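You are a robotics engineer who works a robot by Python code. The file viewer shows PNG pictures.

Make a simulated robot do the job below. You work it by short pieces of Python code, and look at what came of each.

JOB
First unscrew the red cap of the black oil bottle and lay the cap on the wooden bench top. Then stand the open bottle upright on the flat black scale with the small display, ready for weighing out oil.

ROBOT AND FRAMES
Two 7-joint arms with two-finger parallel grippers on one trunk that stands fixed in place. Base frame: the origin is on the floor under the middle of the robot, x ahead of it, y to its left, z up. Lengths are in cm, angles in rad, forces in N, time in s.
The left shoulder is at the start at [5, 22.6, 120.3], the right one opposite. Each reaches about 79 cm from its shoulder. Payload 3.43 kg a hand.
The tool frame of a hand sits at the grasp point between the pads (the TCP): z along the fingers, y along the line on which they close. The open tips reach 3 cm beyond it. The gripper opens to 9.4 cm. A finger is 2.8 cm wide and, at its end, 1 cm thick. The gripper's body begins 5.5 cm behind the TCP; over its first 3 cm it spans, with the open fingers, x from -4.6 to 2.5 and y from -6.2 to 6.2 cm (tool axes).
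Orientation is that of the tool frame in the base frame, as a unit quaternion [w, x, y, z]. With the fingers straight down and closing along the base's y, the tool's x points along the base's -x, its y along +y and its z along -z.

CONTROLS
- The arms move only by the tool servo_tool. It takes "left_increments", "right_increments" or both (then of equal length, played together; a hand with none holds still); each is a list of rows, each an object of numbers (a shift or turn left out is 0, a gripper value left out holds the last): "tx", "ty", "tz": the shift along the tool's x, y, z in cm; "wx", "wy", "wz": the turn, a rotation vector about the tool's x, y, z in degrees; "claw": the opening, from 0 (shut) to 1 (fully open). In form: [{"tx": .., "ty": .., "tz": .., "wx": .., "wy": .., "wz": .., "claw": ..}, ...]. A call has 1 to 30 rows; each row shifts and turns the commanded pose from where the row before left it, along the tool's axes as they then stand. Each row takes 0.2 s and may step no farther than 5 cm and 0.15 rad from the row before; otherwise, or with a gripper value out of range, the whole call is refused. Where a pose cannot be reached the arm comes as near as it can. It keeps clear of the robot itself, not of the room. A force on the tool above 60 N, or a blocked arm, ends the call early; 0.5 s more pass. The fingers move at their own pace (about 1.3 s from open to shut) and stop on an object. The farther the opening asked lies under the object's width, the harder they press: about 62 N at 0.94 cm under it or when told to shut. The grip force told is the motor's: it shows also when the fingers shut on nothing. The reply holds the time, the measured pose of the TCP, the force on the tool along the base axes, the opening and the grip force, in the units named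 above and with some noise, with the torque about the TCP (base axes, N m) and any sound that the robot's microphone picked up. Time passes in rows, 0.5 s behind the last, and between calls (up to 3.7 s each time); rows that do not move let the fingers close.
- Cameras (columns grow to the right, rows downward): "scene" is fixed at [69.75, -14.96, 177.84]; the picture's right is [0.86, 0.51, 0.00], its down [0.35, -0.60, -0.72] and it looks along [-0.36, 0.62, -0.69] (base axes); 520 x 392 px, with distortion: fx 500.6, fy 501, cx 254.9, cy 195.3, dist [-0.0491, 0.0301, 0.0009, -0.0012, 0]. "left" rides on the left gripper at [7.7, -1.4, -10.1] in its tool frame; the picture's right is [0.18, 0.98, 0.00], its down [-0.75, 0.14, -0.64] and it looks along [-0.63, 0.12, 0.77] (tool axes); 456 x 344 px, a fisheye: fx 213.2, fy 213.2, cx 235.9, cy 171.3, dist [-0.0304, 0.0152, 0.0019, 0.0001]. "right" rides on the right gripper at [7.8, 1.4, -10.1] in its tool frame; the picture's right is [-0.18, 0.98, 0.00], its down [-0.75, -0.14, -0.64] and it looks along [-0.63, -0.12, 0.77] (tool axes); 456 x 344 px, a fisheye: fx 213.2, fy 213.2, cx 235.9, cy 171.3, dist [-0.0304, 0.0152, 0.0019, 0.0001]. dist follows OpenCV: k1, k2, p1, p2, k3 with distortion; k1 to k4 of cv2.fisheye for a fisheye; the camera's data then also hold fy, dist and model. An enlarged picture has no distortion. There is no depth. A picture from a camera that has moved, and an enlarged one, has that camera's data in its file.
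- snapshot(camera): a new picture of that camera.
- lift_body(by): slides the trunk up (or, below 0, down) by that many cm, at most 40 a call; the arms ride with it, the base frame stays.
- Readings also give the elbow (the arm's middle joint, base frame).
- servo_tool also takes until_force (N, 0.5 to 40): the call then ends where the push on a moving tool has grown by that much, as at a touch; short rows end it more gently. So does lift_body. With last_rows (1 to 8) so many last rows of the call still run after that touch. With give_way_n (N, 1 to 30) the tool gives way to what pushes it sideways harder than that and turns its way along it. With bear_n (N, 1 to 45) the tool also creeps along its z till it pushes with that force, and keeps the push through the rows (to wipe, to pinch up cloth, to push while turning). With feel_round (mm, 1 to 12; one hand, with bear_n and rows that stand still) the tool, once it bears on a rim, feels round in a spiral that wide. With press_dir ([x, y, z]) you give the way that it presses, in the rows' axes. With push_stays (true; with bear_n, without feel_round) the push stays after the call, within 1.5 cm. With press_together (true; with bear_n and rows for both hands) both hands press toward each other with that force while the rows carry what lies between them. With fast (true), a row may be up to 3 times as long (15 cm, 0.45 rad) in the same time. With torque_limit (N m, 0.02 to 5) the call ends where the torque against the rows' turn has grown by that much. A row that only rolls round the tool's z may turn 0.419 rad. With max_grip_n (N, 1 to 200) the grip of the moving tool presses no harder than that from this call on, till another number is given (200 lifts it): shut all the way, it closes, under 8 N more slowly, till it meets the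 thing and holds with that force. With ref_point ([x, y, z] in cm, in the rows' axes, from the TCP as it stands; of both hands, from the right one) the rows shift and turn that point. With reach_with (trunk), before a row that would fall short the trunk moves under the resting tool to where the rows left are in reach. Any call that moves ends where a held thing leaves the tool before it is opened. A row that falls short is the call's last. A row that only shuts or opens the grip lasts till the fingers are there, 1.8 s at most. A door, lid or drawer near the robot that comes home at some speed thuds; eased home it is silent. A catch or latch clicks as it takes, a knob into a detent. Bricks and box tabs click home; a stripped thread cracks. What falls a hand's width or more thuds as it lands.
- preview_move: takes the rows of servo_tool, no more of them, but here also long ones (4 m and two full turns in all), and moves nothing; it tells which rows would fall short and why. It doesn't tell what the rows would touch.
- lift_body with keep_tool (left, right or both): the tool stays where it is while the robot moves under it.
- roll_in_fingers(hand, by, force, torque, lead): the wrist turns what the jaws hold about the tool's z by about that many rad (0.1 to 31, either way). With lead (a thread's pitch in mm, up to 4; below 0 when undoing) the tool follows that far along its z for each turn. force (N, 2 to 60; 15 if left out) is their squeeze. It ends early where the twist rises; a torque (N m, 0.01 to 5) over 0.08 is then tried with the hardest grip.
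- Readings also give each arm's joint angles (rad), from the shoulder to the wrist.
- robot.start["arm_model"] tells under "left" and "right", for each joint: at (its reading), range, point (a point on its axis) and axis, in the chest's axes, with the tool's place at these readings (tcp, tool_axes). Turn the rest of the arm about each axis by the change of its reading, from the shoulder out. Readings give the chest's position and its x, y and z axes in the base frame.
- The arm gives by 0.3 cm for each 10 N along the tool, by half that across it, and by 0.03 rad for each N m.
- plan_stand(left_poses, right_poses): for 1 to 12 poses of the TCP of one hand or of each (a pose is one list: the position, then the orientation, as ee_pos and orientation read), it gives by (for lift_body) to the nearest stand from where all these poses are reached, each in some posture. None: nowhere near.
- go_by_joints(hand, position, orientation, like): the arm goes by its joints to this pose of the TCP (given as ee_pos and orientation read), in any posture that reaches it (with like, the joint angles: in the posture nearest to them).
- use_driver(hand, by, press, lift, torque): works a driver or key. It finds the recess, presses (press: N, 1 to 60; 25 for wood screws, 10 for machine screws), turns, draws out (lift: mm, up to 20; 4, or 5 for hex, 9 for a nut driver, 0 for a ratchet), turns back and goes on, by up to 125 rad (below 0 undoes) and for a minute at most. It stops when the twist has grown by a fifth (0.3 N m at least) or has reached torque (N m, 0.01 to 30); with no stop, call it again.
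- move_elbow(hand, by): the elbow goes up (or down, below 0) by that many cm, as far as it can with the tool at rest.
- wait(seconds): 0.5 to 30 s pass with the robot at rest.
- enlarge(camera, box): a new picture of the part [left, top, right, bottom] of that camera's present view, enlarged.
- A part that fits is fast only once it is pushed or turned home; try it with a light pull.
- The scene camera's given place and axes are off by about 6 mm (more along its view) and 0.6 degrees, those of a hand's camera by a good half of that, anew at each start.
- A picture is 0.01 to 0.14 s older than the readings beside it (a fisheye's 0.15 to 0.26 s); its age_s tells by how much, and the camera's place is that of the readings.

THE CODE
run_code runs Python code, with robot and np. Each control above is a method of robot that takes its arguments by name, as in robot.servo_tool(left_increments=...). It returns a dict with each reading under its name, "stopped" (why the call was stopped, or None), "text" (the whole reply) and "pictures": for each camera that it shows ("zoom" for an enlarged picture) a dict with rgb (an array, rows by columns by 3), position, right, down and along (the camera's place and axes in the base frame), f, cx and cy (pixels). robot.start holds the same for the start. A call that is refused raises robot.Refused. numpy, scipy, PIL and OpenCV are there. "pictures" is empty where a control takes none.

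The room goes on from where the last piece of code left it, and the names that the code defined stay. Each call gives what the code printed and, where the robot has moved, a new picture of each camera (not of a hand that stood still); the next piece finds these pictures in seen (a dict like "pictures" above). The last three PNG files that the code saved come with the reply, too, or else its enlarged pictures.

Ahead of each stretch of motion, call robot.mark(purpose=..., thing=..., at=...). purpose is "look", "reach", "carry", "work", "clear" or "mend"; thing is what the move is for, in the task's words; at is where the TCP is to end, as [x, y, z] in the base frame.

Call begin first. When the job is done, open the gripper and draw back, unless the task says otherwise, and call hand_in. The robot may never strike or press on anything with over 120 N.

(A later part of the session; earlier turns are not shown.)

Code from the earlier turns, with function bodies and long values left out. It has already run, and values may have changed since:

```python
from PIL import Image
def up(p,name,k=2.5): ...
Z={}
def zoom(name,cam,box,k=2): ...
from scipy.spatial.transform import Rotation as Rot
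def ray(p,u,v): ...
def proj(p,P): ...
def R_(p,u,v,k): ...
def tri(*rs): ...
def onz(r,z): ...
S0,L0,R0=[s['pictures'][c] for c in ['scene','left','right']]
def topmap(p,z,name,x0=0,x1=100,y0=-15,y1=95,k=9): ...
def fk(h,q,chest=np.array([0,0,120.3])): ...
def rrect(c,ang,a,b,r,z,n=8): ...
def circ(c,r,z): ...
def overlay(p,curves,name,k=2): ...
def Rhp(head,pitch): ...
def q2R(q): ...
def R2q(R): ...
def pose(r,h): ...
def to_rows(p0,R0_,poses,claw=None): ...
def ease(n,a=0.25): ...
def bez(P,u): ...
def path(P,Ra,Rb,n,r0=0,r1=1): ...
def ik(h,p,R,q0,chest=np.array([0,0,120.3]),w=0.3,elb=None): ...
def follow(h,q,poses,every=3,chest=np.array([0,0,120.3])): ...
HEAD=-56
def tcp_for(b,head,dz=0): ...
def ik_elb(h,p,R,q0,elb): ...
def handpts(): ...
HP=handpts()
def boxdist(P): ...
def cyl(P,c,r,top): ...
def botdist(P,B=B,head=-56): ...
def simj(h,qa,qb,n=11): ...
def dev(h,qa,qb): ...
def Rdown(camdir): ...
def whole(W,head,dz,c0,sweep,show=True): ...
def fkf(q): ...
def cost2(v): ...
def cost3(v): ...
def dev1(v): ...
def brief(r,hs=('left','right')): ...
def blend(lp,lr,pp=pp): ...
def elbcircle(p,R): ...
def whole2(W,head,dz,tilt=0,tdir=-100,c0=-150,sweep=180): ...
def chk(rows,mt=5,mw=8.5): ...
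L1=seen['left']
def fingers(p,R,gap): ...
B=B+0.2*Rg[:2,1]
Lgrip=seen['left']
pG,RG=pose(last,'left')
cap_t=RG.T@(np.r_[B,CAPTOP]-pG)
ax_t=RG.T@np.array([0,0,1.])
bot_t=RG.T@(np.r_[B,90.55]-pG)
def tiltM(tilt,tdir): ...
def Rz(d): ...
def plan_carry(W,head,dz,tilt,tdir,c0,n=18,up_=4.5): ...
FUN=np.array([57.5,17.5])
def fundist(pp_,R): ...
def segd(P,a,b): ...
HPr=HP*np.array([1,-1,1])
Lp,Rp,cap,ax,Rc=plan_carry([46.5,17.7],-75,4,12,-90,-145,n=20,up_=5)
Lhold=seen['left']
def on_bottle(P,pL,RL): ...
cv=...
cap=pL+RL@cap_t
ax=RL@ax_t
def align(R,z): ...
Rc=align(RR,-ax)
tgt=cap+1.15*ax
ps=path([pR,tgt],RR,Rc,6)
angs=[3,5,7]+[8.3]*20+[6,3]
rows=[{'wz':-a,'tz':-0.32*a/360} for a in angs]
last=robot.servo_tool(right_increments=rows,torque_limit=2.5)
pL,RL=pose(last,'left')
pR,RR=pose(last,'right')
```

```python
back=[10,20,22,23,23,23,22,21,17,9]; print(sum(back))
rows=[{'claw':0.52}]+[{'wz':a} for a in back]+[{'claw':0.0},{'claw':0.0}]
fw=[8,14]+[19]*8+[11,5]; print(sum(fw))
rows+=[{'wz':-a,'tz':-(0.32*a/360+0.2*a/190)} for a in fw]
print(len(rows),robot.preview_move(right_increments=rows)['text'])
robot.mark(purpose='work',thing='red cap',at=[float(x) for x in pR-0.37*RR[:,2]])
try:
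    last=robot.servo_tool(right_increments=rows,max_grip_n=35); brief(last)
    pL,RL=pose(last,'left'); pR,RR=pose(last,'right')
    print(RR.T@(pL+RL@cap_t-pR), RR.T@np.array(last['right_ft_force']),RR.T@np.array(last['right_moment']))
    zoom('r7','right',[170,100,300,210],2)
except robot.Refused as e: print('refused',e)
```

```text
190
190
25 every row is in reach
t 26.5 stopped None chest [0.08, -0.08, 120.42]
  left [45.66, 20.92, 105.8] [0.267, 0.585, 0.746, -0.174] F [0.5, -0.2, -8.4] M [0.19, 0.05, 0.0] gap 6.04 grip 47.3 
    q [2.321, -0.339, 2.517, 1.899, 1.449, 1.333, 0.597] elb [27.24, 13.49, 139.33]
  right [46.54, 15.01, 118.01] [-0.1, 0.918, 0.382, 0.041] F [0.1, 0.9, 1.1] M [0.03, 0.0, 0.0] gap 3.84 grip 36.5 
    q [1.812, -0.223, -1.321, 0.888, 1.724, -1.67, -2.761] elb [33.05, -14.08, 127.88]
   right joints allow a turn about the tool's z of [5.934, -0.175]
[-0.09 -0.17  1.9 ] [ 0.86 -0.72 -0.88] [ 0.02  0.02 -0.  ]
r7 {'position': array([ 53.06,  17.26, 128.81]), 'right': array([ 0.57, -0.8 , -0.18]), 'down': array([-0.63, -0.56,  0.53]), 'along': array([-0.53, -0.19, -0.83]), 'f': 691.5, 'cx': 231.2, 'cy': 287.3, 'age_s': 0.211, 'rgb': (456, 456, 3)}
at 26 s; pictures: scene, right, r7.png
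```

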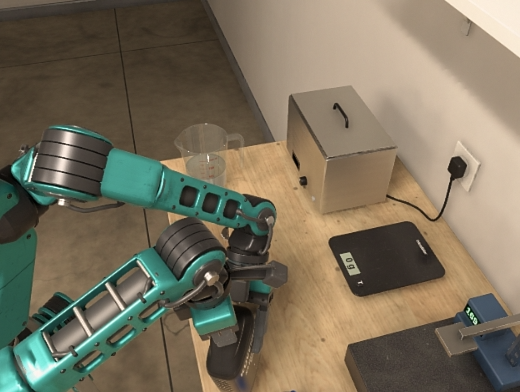

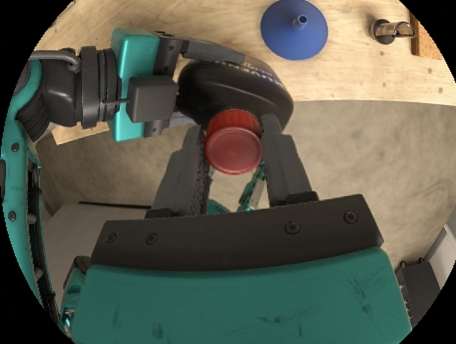

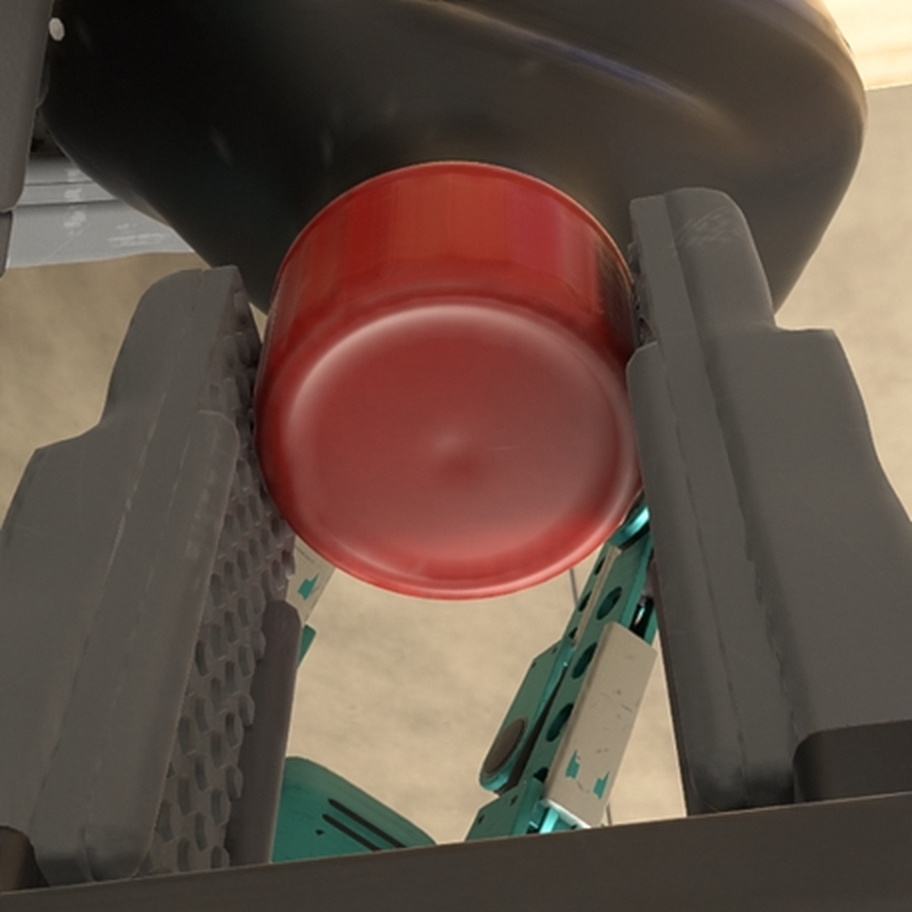

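```python
rows=[{'tz':-d} for d in (0.3,0.4,0.5,0.5,0.5,0.5,0.5)]
robot.mark(purpose='work',thing='red cap',at=[float(x) for x in pR-3.2*RR[:,2]])
last=robot.servo_tool(right_increments=rows,until_force=8); brief(last)
pL,RL=pose(last,'left'); pR,RR=pose(last,'right')
print(RR.T@(pL+RL@cap_t-pR), RR.T@np.array(last['right_ft_force']))
zoom('r8','right',[170,60,300,190],2)
zoom('s8','scene',[180,270,290,391],2)
```

```text
t 28.3 stopped None chest [0.08, -0.09, 120.42]
  left [45.65, 20.91, 105.81] [0.267, 0.585, 0.746, -0.174] F [0.0, -0.1, -7.9] M [0.18, 0.06, 0.0] gap 6.04 grip 47.7 
    q [2.321, -0.339, 2.517, 1.899, 1.449, 1.333, 0.597] elb [27.24, 13.49, 139.33]
  right [46.49, 14.3, 121.26] [-0.1, 0.918, 0.381, 0.041] F [-0.6, 0.5, 0.0] M [0.0, 0.03, -0.03] gap 3.84 grip 37.0 
    q [1.869, -0.234, -1.279, 0.829, 1.74, -1.73, -2.786] elb [32.59, -13.74, 129.47]
   right joints allow a turn about the tool's z of [5.934, -0.175]
[-0.07 -0.13  5.21] [-0.08 -0.77  0.11]
r8 {'position': array([ 53.02,  16.51, 132.15]), 'right': array([ 0.56, -0.81, -0.18]), 'down': array([-0.63, -0.56,  0.53]), 'along': array([-0.53, -0.19, -0.83]), 'f': 646.3, 'cx': 231.2, 'cy': 393.7, 'age_s': 0.199, 'rgb': (456, 456, 3)}
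s8 {'position': array([ 69.75, -14.96, 177.84]), 'right': array([0.86, 0.51, 0.  ]), 'down': array([ 0.35, -0.6 , -0.72]), 'along': array([-0.36,  0.62, -0.69]), 'f': 1605.5, 'cx': 323.8, 'cy': -239.6, 'age_s': 0.082, 'rgb': (392, 520, 3)}
at 28 s; pictures: scene, right, r8.png, s8.png
```

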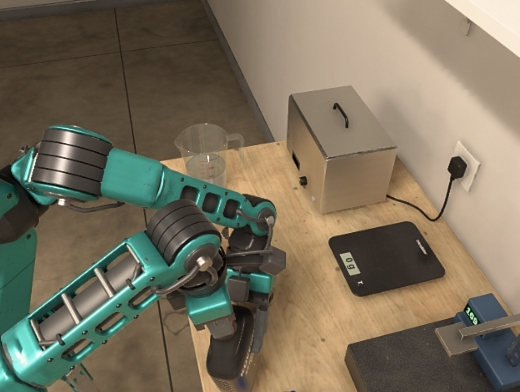

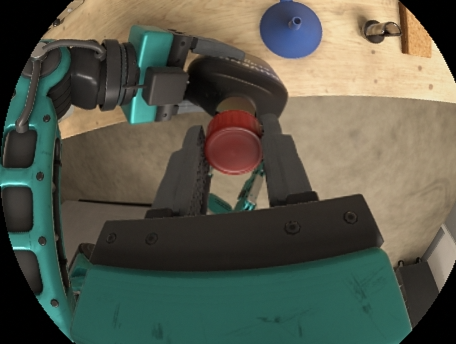

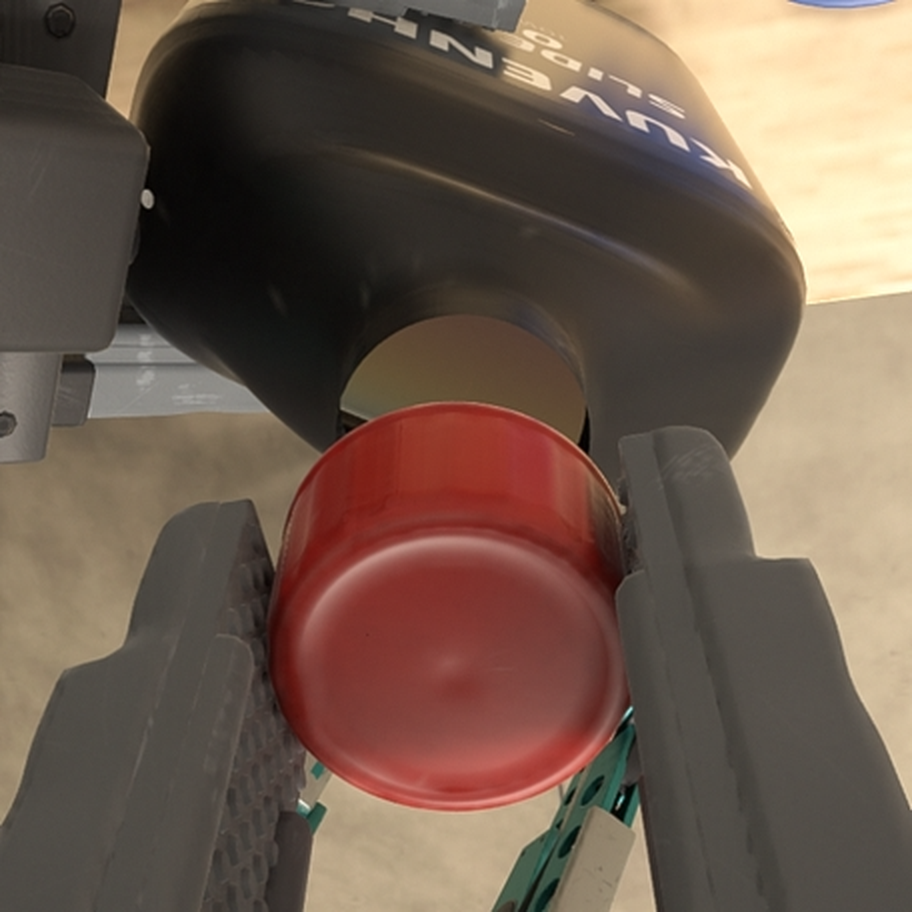

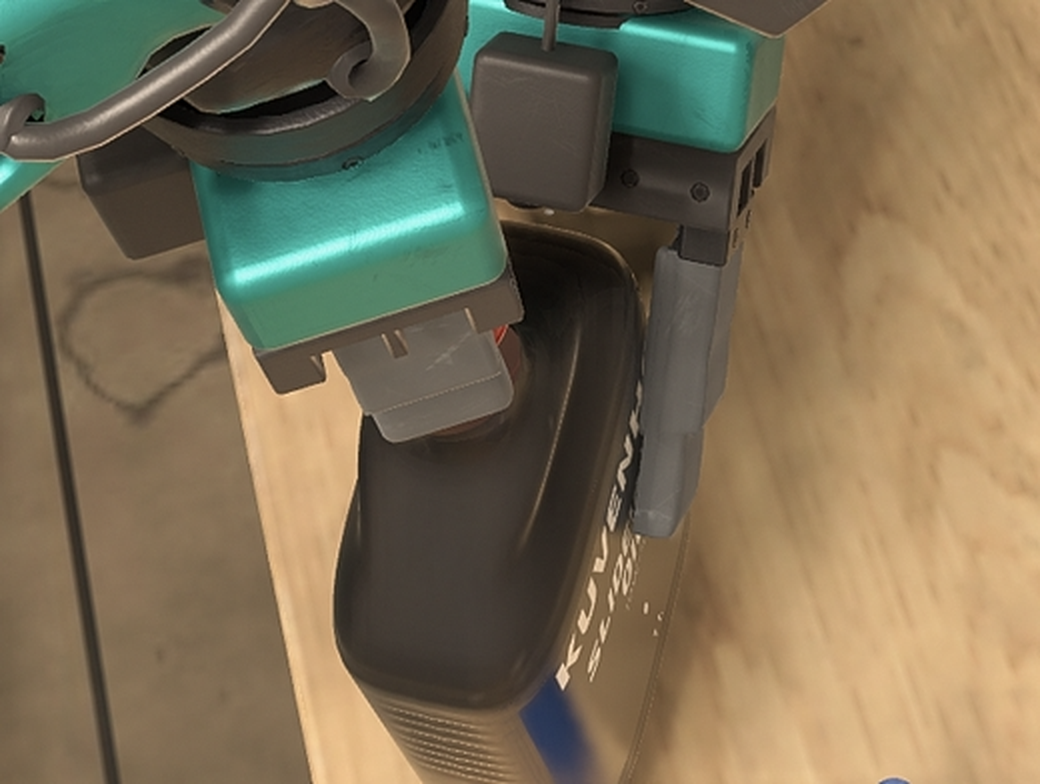

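```python
# display corners from the two well-placed left views
D=[tri(R_(Z['ls'],*a,2),R_(L1,*b,2.5)) for a,b in [((349,278),(828,28)),((392,336),(882,43)),((226,431),(841,119)),((180,376),(791,109))]]
for d in D: print(d)
print('knot',tri(R_(L0,364,129,2.5),R_(L1,252,78,2.5)))
zs=92.4
def line(a,b): return onz(R_(Z['ls'],*a,2),zs)[:2],onz(R_(Z['ls'],*b,2),zs)[:2]
def isect(l1,l2):
    t=np.linalg.solve(np.c_[l1[1]-l1[0],l2[0]-l2[1]],l2[0]-l1[0]); return l1[0]+t[0]*(l1[1]-l1[0])
fr=line((185,330),(435,183)); le=line((535,215),(745,530)); ba=line((770,652),(440,802)); ri=line((365,790),(105,522))
C4=np.array([isect(fr,le),isect(le,ba),isect(ba,ri),isect(ri,fr)]); print(C4,C4.mean(0),np.linalg.norm(C4-np.roll(C4,1,0),axis=1))
SC=C4.mean(0)+0.8*np.array([.707,.707])
def left_at(c,head,dz):
    R=Rz(head-HEAD)@RG; return np.r_[c,101.5+dz]-R@(RG.T@(np.r_[B,101.5]-pG)),R
Ph,Rh=left_at(SC,45,4.4)
n=30; us=ease(n); Lp=[]
T0=Rot.from_matrix(RL@(Rz(-75-HEAD)@RG).T).as_rotvec()
for u in us:
    k=np.clip(u/0.4,0,1); k=k*k*(3-2*k); hd=np.clip((u-0.08)/0.92,0,1)
    Lp.append((bez([pL,pL+[-2,16,0.5],Ph+[-7,-11,1],Ph],u),Rot.from_rotvec(T0*(1-k)).as_matrix()@Rz(-75+120*hd-HEAD)@RG))
CP=np.array([45.6,18.4])
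for lean in (0,3,5):
    Rd=tiltM(lean,-110)@Rdown(-50); Pd=np.r_[CP,90.5]-3.45*Rd[:,2]
    Rp=[(pR,RR)]*6+path([pR,pR+[0,0,-8],Pd+[0,-1,10],Pd+[0,0,1.5]],RR,Rd,24,0,0.65)
    print(lean,Pd,robot.preview_move(left_increments=to_rows(pL,RL,Lp),right_increments=to_rows(pR,RR,Rp))['text'])
print('box',min(boxdist(p+HP@R.T) for p,R in Lp),'funnel',min(fundist(*x) for x in Lp))
BP=np.vstack([rrect(B,-56,5.6,3.05,1.8,z) for z in (90.55,95,100,106)]+[circ(B,2,112.4)])
from scipy.spatial.distance import cdist
RP=np.vstack([HPr[4:],[[a,b,3.5] for a in(-2,0,2) for b in (-3,0,3)]])
print(np.array([cdist(np.vstack([on_bottle(BP,*a),a[0]+HP@a[1].T]),b[0]+RP@b[1].T).min() for a,b in zip(Lp,Rp)]).round(0))
print('r-funnel',np.array([cyl(b[0]+RP@b[1].T,FUN,1,102.6) for b in Rp]).round(0))
```

```text
(array([50.34, 54.58, 92.86]), [0.04, 0.04])
(array([51.99, 56.18, 92.79]), [0.02, 0.02])
(array([56.34, 52.16, 92.6 ]), [0.07, 0.07])
(array([54.39, 50.47, 92.91]), [0.04, 0.04])
knot (array([32.6 , 28.64, 90.24]), [0.13, 0.13])
[[46.01 57.54]
 [60.85 72.32]
 [72.31 61.  ]
 [57.51 45.95]] [59.17 59.2 ] [16.32 20.94 16.11 21.1 ]
0 [45.6  18.4  93.95] right hand would fall short: row 24, 25, 27 (row 24: joint 2 at its end (1 is at the shoulder); short by 0.4 cm and 0.0 rad; no clear posture reaches the last pose from here; it does with the tool turned by [0.175, -0.209, 0.0] rad about the base axes; with reach_with the robot looks for a place from which the rows are in reach)
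3 [45.54 18.23 93.95] every row is in reach
5 [45.5  18.12 93.94] every row is in reach
box 9.950258741713535 funnel 2.7518883214369545
[ 2.  2.  2.  2.  2.  3.  3.  5.  7.  9. 10. 12. 14. 15. 15. 16. 16. 17.
 17. 18. 18. 18. 18. 17. 17. 16. 16. 17. 17. 17.]
r-funnel [17. 17. 17. 17. 17. 17. 17. 16. 16. 15. 14. 14. 13. 12. 11. 10.  9.  8.
  7.  7.  7.  7.  6.  5.  5.  5.  4.  4.  4.  4.]
at 28 s; pictures: scene
```

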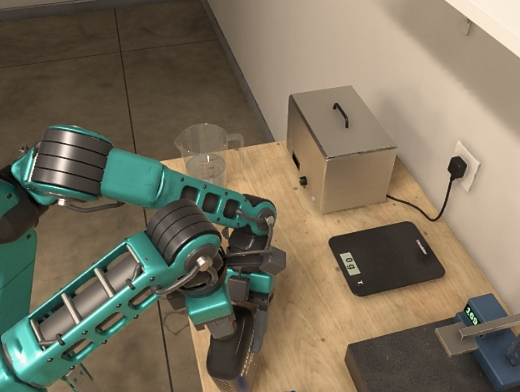

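```python
Rd=tiltM(3.5,-110)@Rdown(-50); Pd=np.r_[CP,90.5]-3.45*Rd[:,2]
Rp=[(pR,RR)]*6+path([pR,pR+[0,0,-8],Pd+[0,-1,10],Pd+[0,0,1.4]],RR,Rd,24,0,0.7)
rl=to_rows(pL,RL,Lp); rr=to_rows(pR,RR,Rp); chk(rl); chk(rr)
t=robot.preview_move(left_increments=rl,right_increments=rr)['text']; print(t)
if t.startswith('every'):
    robot.mark(purpose='carry',thing='red cap',at=[float(x) for x in Pd])
    last=robot.servo_tool(left_increments=rl,right_increments=rr); brief(last); print(Ph,R2q(Rh),Rp[-1][0])
    pL,RL=pose(last,'left'); pR,RR=pose(last,'right')
    if last['stopped'] is None and np.linalg.norm(pR-Rp[-1][0])<0.6:
        rows=to_rows(pR,RR,[(pR-[0,0,0.17*(i+1)],RR) for i in range(13)])
        last=robot.servo_tool(right_increments=rows,until_force=3); brief(last,['right'])
        pL,RL=pose(last,'left'); pR,RR=pose(last,'right')
    zoom('r9','right',[150,50,320,210],2)
```

```text
rows 30 max step 1.88 cm 6.15 deg
rows 30 max step 1.51 cm 7.56 deg
every row is in reach
t 35.4 stopped None chest [0.04, 0.04, 120.19]
  left [57.44, 57.53, 105.61] [0.385, -0.351, 0.839, 0.156] F [0.4, -0.2, -7.8] M [-0.18, 0.18, -0.01] gap 6.04 grip 47.3 
    q [1.944, -0.003, 2.18, 1.361, 1.763, 0.37, 2.227] elb [33.7, 23.82, 130.12]
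  right [45.51, 18.1, 95.08] [-0.028, 0.906, -0.422, 0.001] F [-0.1, 0.7, -0.1] M [0.0, -0.02, -0.01] gap 3.84 grip 36.5 
    q [1.485, -0.389, -1.696, 0.794, 1.574, -1.393, -1.08] elb [32.08, -9.25, 117.81]
   left joints allow a turn about the tool's z of [6.283, -0.698]
   right joints allow a turn about the tool's z of [4.014, -1.92]
[ 57.42  57.62 105.6 ] [0.38415581324772397, -0.3501557072117722, 0.8395937939945074, 0.15778958438665158] [45.53 18.2  95.34]
t 38.5 stopped stopped in row 13 (right hand): the force on the tool changed by as much as was asked; the commanded pose now lies on the row's line, as far along as the tool got chest [0.03, 0.04, 120.19]
  right [45.57, 18.23, 93.35] [-0.028, 0.906, -0.422, 0.0] F [0.4, -0.7, 0.7] M [0.01, 0.0, 0.02] gap 3.84 grip 36.6 
    q [1.447, -0.4, -1.709, 0.768, 1.553, -1.37, -1.091] elb [31.93, -8.87, 116.47]
   right joints allow a turn about the tool's z of [4.014, -1.92]
   stopped in row 13 (right hand) the force on the tool changed by as much as was asked; the commanded pose now lies on the row's line, as far along as the tool got
r9 {'position': array([ 49.28,  10.95, 103.2 ]), 'right': array([-0.87, -0.49, -0.04]), 'down': array([-0.39,  0.63,  0.67]), 'along': array([-0.3 ,  0.6 , -0.74]), 'f': 469.2, 'cx': 230.6, 'cy': 344.9, 'age_s': 0.199, 'rgb': (456, 456, 3)}
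at 38 s; pictures: scene, right, left, r9.png
```

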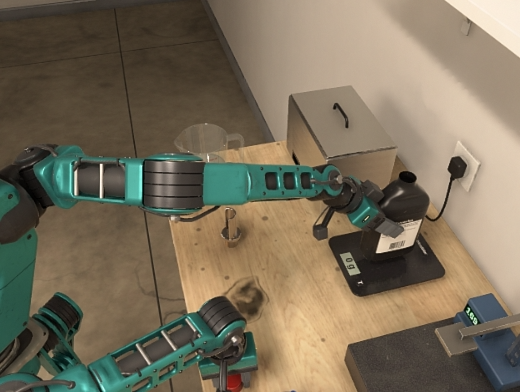

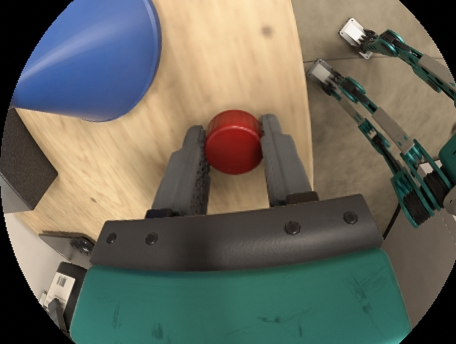

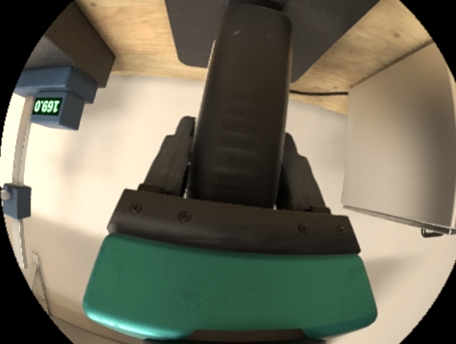

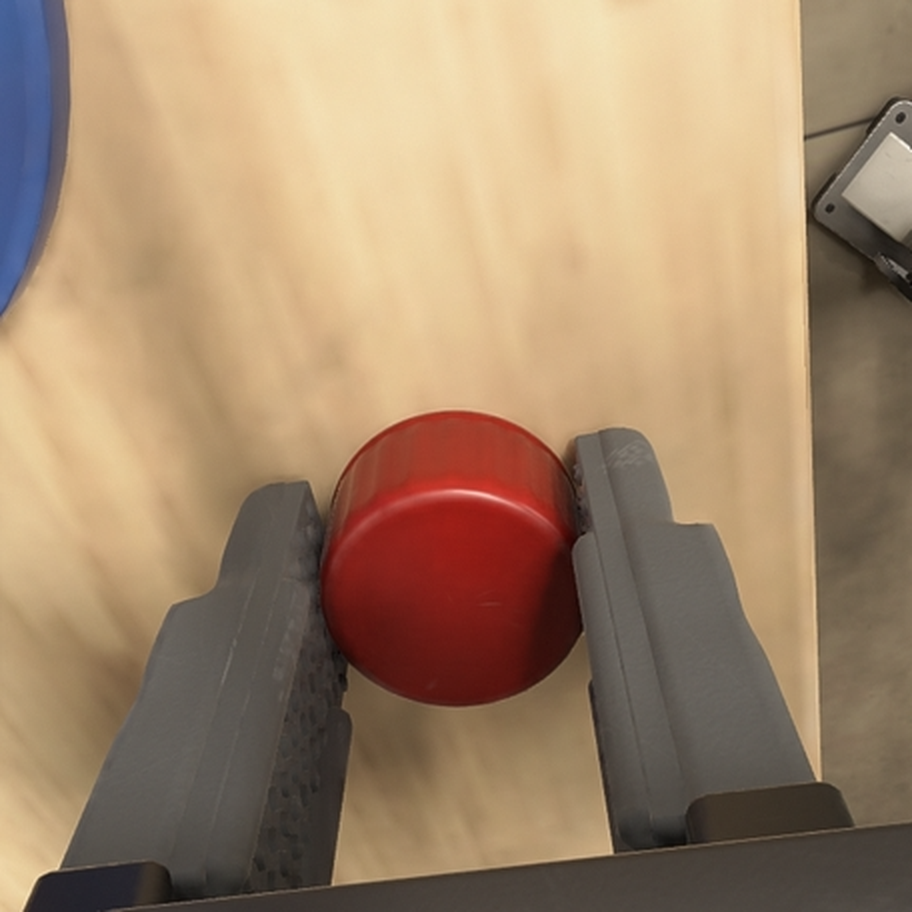

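```python
end=np.array([40,7,109.])
ps=path([pR,pR+[0,-0.5,11],end],RR,RR,10)
rows=[{'claw':0.56}]+to_rows(pR,RR,ps,[0.56,0.56,0.56,0.56,0.65,0.75,0.85,0.95,1,1]); 
t=robot.preview_move(right_increments=rows)['text']; print(t)
robot.mark(purpose='clear',thing='red cap',at=[float(x) for x in end])
last=robot.servo_tool(right_increments=rows); brief(last)
pL,RL=pose(last,'left'); pR,RR=pose(last,'right')
print('axis',RL@ax_t,'bottom',pL+RL@bot_t)
foot=on_bottle(rrect(B,-56,5.55,2.9,1.8,90.55),pL,RL); f2=foot.copy(); f2[:,2]=92.4
zoom('s10','scene',[315,160,455,305]); overlay(Z['s10'],[foot,f2,np.c_[np.vstack([C4,C4[:1]]),np.full(5,92.4)]],'s10.png',2.5)
for P in (Lgrip,Lhold,seen['left']):
    g=P['rgb'].astype(float).mean(2); print(g[0:14,250:256].mean(1).round(0))
```

```text
every row is in reach
t 41.2 stopped None chest [0.16, 0.08, 119.95]
  left [57.41, 57.4, 105.52] [0.385, -0.351, 0.839, 0.156] F [0.7, 0.6, -7.8] M [-0.24, 0.14, 0.01] gap 6.04 grip 47.2 
    q [1.948, -0.005, 2.178, 1.363, 1.754, 0.372, 2.234] elb [33.63, 24.11, 130.04]
  right [39.82, 7.15, 109.0] [-0.028, 0.906, -0.423, -0.001] F [-0.9, 0.0, -0.7] M [-0.01, -0.02, -0.02] gap 9.4 grip 0.0 
    q [1.728, 0.08, -1.491, 1.559, 1.709, -1.609, -0.777] elb [34.95, -22.89, 125.04]
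   right joints allow a turn about the tool's z of [3.84, -2.094]
axis [-0.  0.  1.] bottom [59.77 59.52 94.87]
s10 {'position': array([ 69.75, -14.96, 177.84]), 'right': array([0.86, 0.51, 0.  ]), 'down': array([ 0.35, -0.6 , -0.72]), 'along': array([-0.36,  0.62, -0.69]), 'f': 1340.9, 'cx': -91.6, 'cy': 95.3, 'age_s': 0.072, 'rgb': (392, 520, 3)}
[71. 60. 48. 39. 32. 29. 34. 36. 29. 26. 25. 26. 26. 27.]
[100.  98.  98.  96.  96.  96.  85.  56.  37.  35.  35.  36.  36.  36.]
[26. 25. 24. 23. 29. 42. 41. 41. 42. 43. 44. 45. 44. 44.]
at 41 s; pictures: scene, right, s10.png
```

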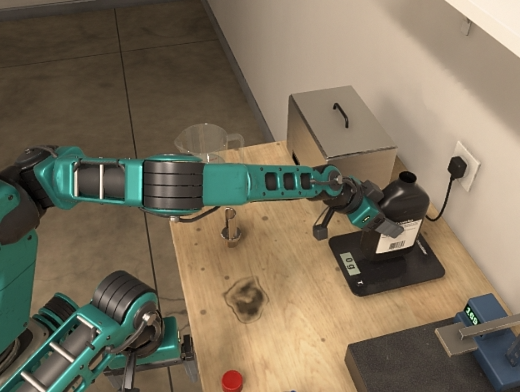

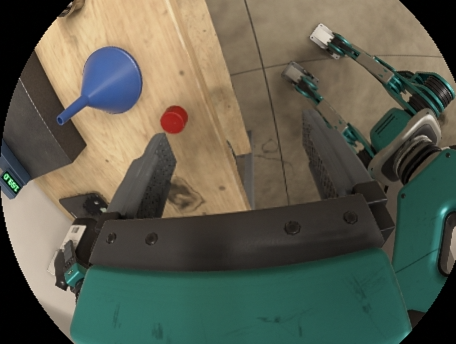

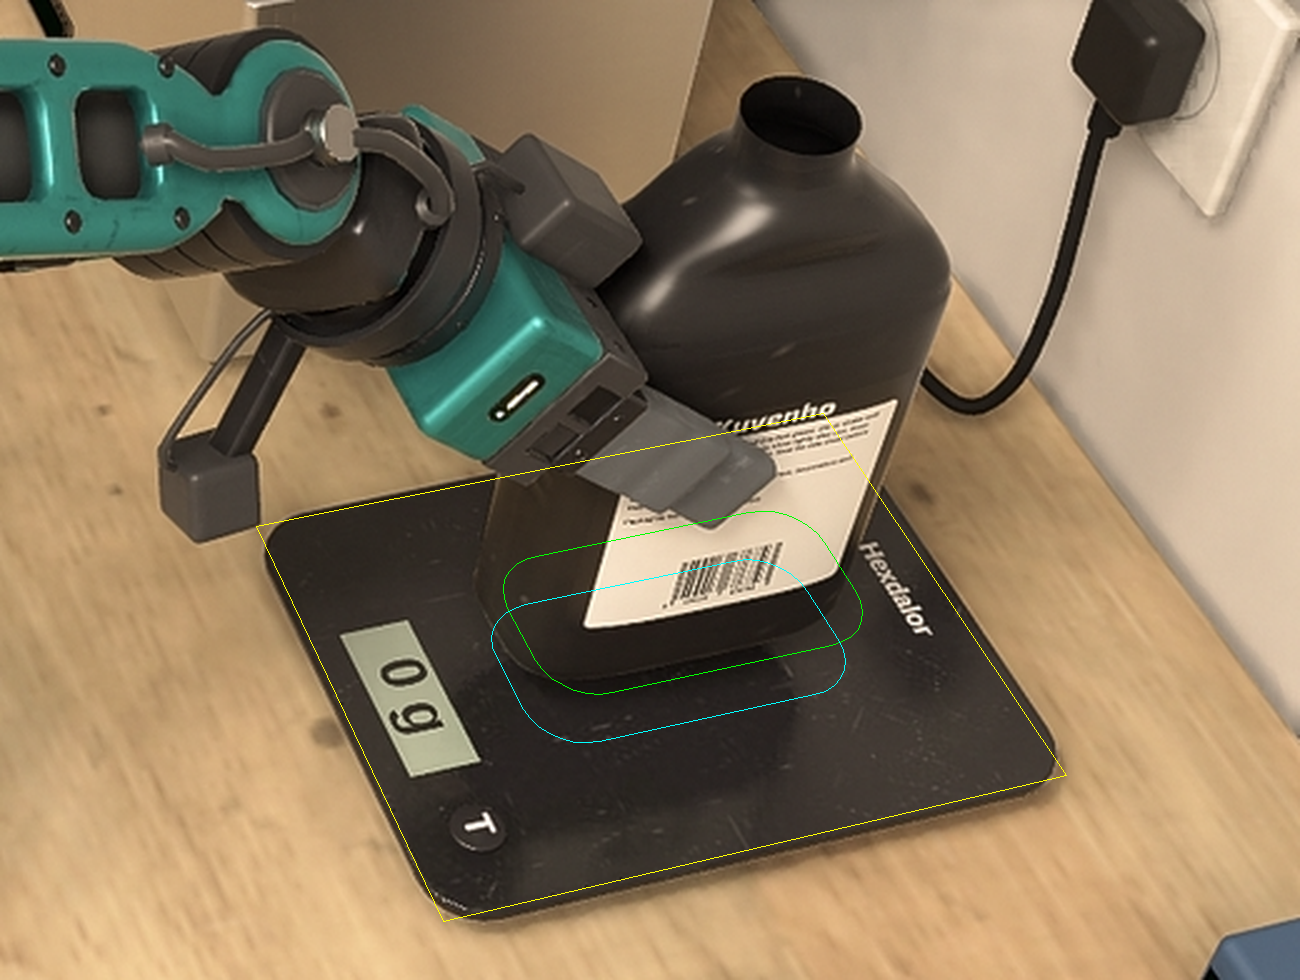

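```python
dzs=np.cumsum([0.4,0.5,0.5,0.3]+[0.16]*12)
ps=[(pL+np.r_[np.array([0.3,0.3])*min(1,(i+1)/3),-d],RL) for i,d in enumerate(dzs)]
robot.mark(purpose='carry',thing='black oil bottle',at=[float(x) for x in pL+[0.3,0.3,-2.4]])
last=robot.servo_tool(left_increments=to_rows(pL,RL,ps),until_force=8); brief(last,['left'])
pL,RL=pose(last,'left')
zoom('s11','scene',[315,160,455,305],2)
```

```text
t 44.4 stopped stopped in row 13 (left hand): the force on the tool changed by as much as was asked; the commanded pose now lies on the row's line, as far along as the tool got chest [0.04, -0.01, 120.22]
  left [57.75, 57.57, 103.18] [0.392, -0.349, 0.836, 0.161] F [-1.1, -0.4, -3.7] M [-0.01, 0.03, -0.05] gap 6.04 grip 47.5 
    q [1.878, 0.005, 2.192, 1.339, 1.911, 0.342, 2.121] elb [34.0, 24.28, 128.14]
   left joints allow a turn about the tool's z of [6.283, -1.396]
   stopped in row 13 (left hand) the force on the tool changed by as much as was asked; the commanded pose now lies on the row's line, as far along as the tool got
s11 {'position': array([ 69.75, -14.96, 177.84]), 'right': array([0.86, 0.51, 0.  ]), 'down': array([ 0.35, -0.6 , -0.72]), 'along': array([-0.36,  0.62, -0.69]), 'f': 1340.9, 'cx': -91.6, 'cy': 95.3, 'age_s': 0.071, 'rgb': (392, 520, 3)}
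at 44 s; pictures: scene, left, s11.png
```

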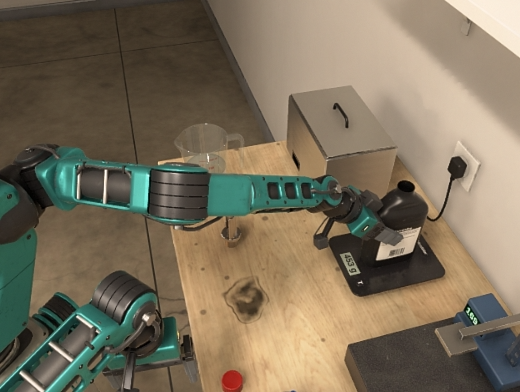

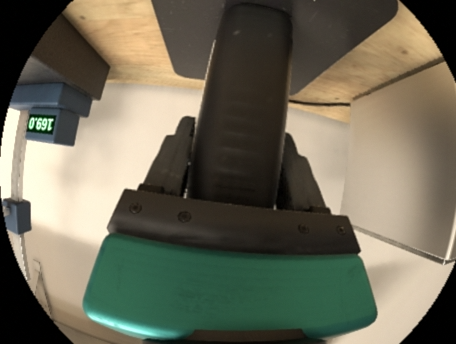

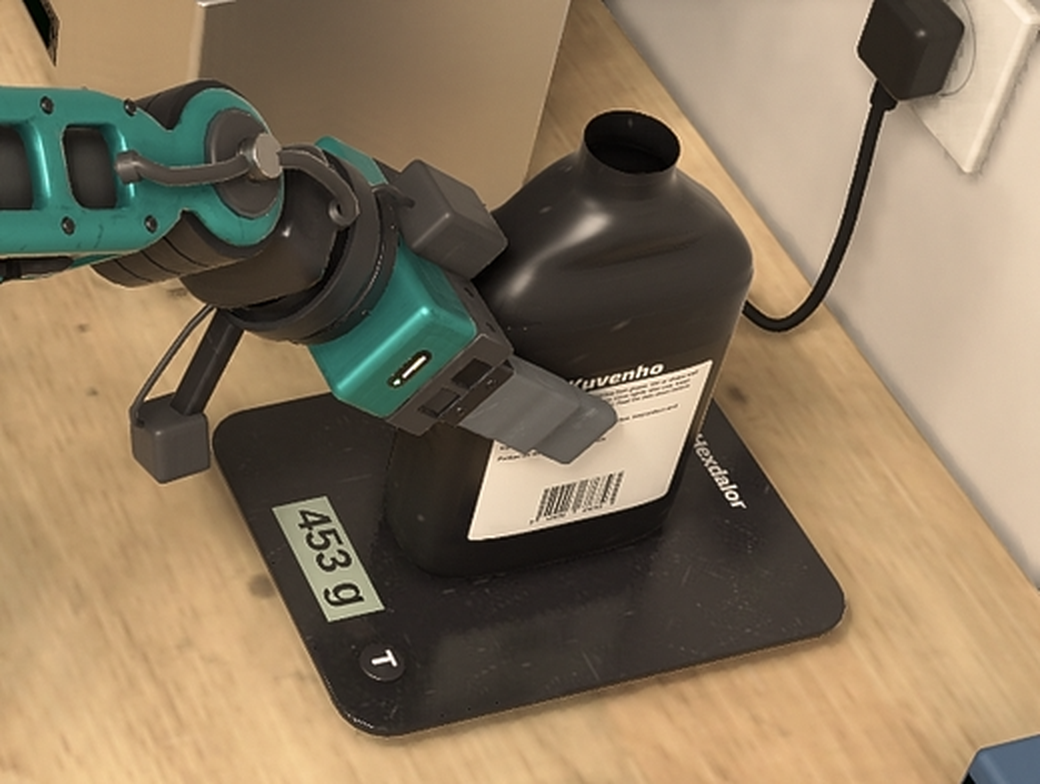

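```python
p1=pL-[0,0,0.1]; end=p1-15*RL[:,2]+[-1,-1,1]
ps=path([p1,p1-9*RL[:,2],end],RL,RL,10)
rows=to_rows(pL,RL,[(p1,RL)])+[{'claw':1.0}]+to_rows(p1,RL,ps,1.0)
print(min(boxdist(p+HP@R.T) for p,R in ps))
t=robot.preview_move(left_increments=rows)['text']; print(t)
if t.startswith('every'):
    robot.mark(purpose='clear',thing='black oil bottle',at=[float(x) for x in end])
    last=robot.servo_tool(left_increments=rows); brief(last)
    zoom('s12','scene',[315,160,455,305],2)
    zoom('r12','right',[50,30,230,160],1.6)
    sn=robot.snapshot(camera='scene')['pictures']['scene']
    Image.fromarray(np.hstack([S0['rgb'],sn['rgb']])).resize((1560,588),Image.LANCZOS).save('cmp.png')
```

```text
10.300071232459938
every row is in reach
t 48.1 stopped None chest [0.01, -0.04, 120.18]
  left [48.7, 48.79, 113.57] [0.386, -0.351, 0.839, 0.156] F [0.4, -0.1, 0.1] M [-0.05, 0.0, -0.02] gap 9.38 grip 0.1 
    q [2.276, -0.339, 2.175, 1.916, 1.857, 0.447, 2.033] elb [28.16, 14.32, 138.45]
  right [39.78, 7.02, 109.06] [-0.028, 0.906, -0.423, -0.002] F [0.6, 0.6, -0.1] M [0.01, 0.01, 0.02] gap 9.4 grip 0.0 
    q [1.735, 0.082, -1.504, 1.557, 1.716, -1.597, -0.78] elb [34.95, -23.0, 125.29]
   left joints allow a turn about the tool's z of [0.0, -2.269]
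s12 {'position': array([ 69.75, -14.96, 177.84]), 'right': array([0.86, 0.51, 0.  ]), 'down': array([ 0.35, -0.6 , -0.72]), 'along': array([-0.36,  0.62, -0.69]), 'f': 1340.9, 'cx': -91.6, 'cy': 95.3, 'age_s': 0.067, 'rgb': (392, 520, 3)}
r12 {'position': array([ 43.44,  -0.41, 118.94]), 'right': array([-0.87, -0.49, -0.04]), 'down': array([-0.39,  0.63,  0.67]), 'along': array([-0.3 ,  0.6 , -0.74]), 'f': 291.4, 'cx': 463.9, 'cy': 411.9, 'age_s': 0.218, 'rgb': (456, 456, 3)}
at 48 s; pictures: scene, left, s12.png, r12.png, cmp.png
```

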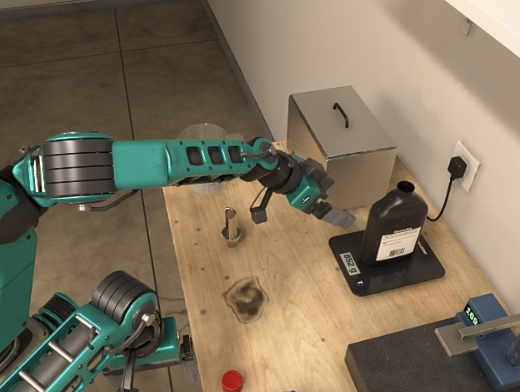

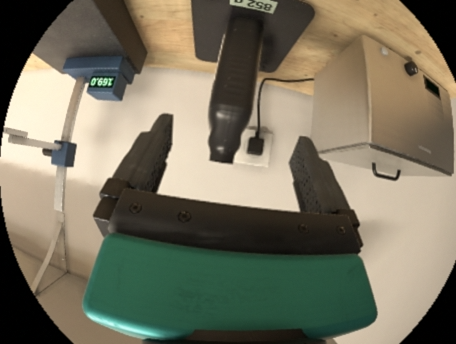

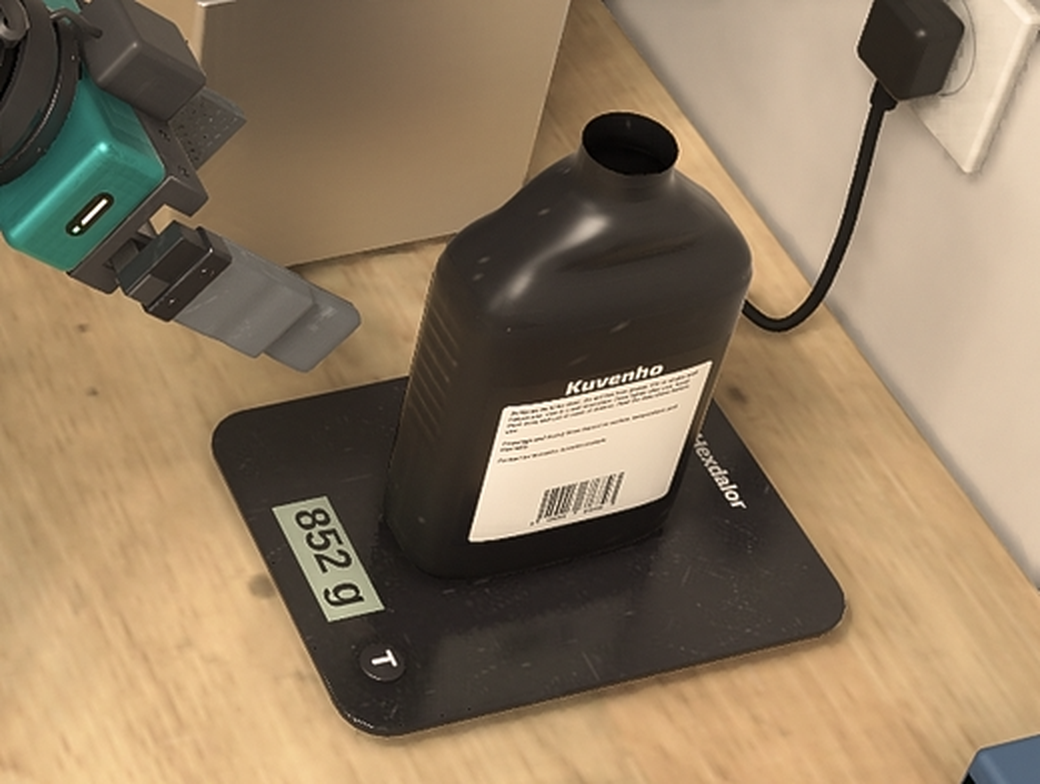

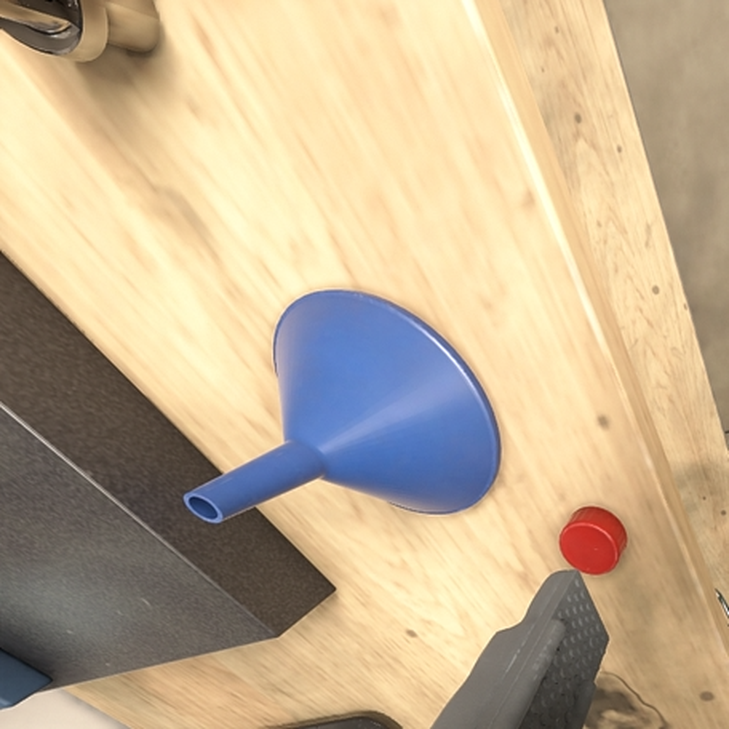

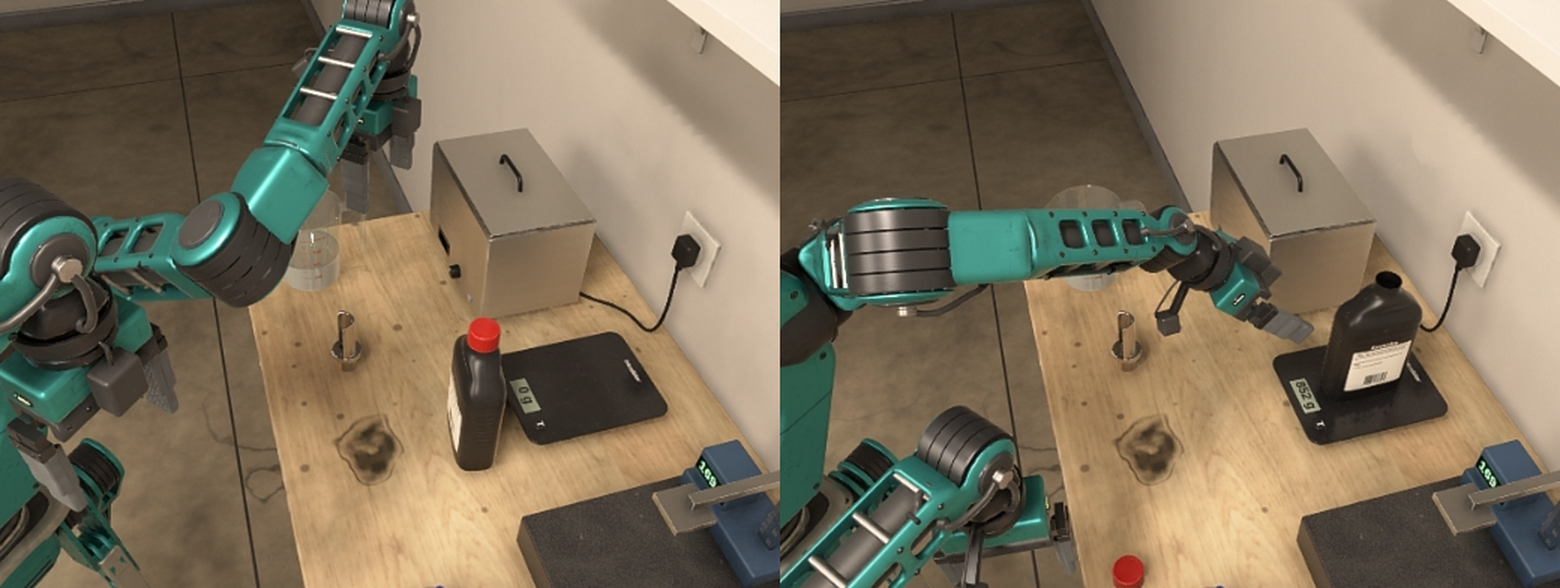

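Request:
hand_in()

```text
Handed in.
```

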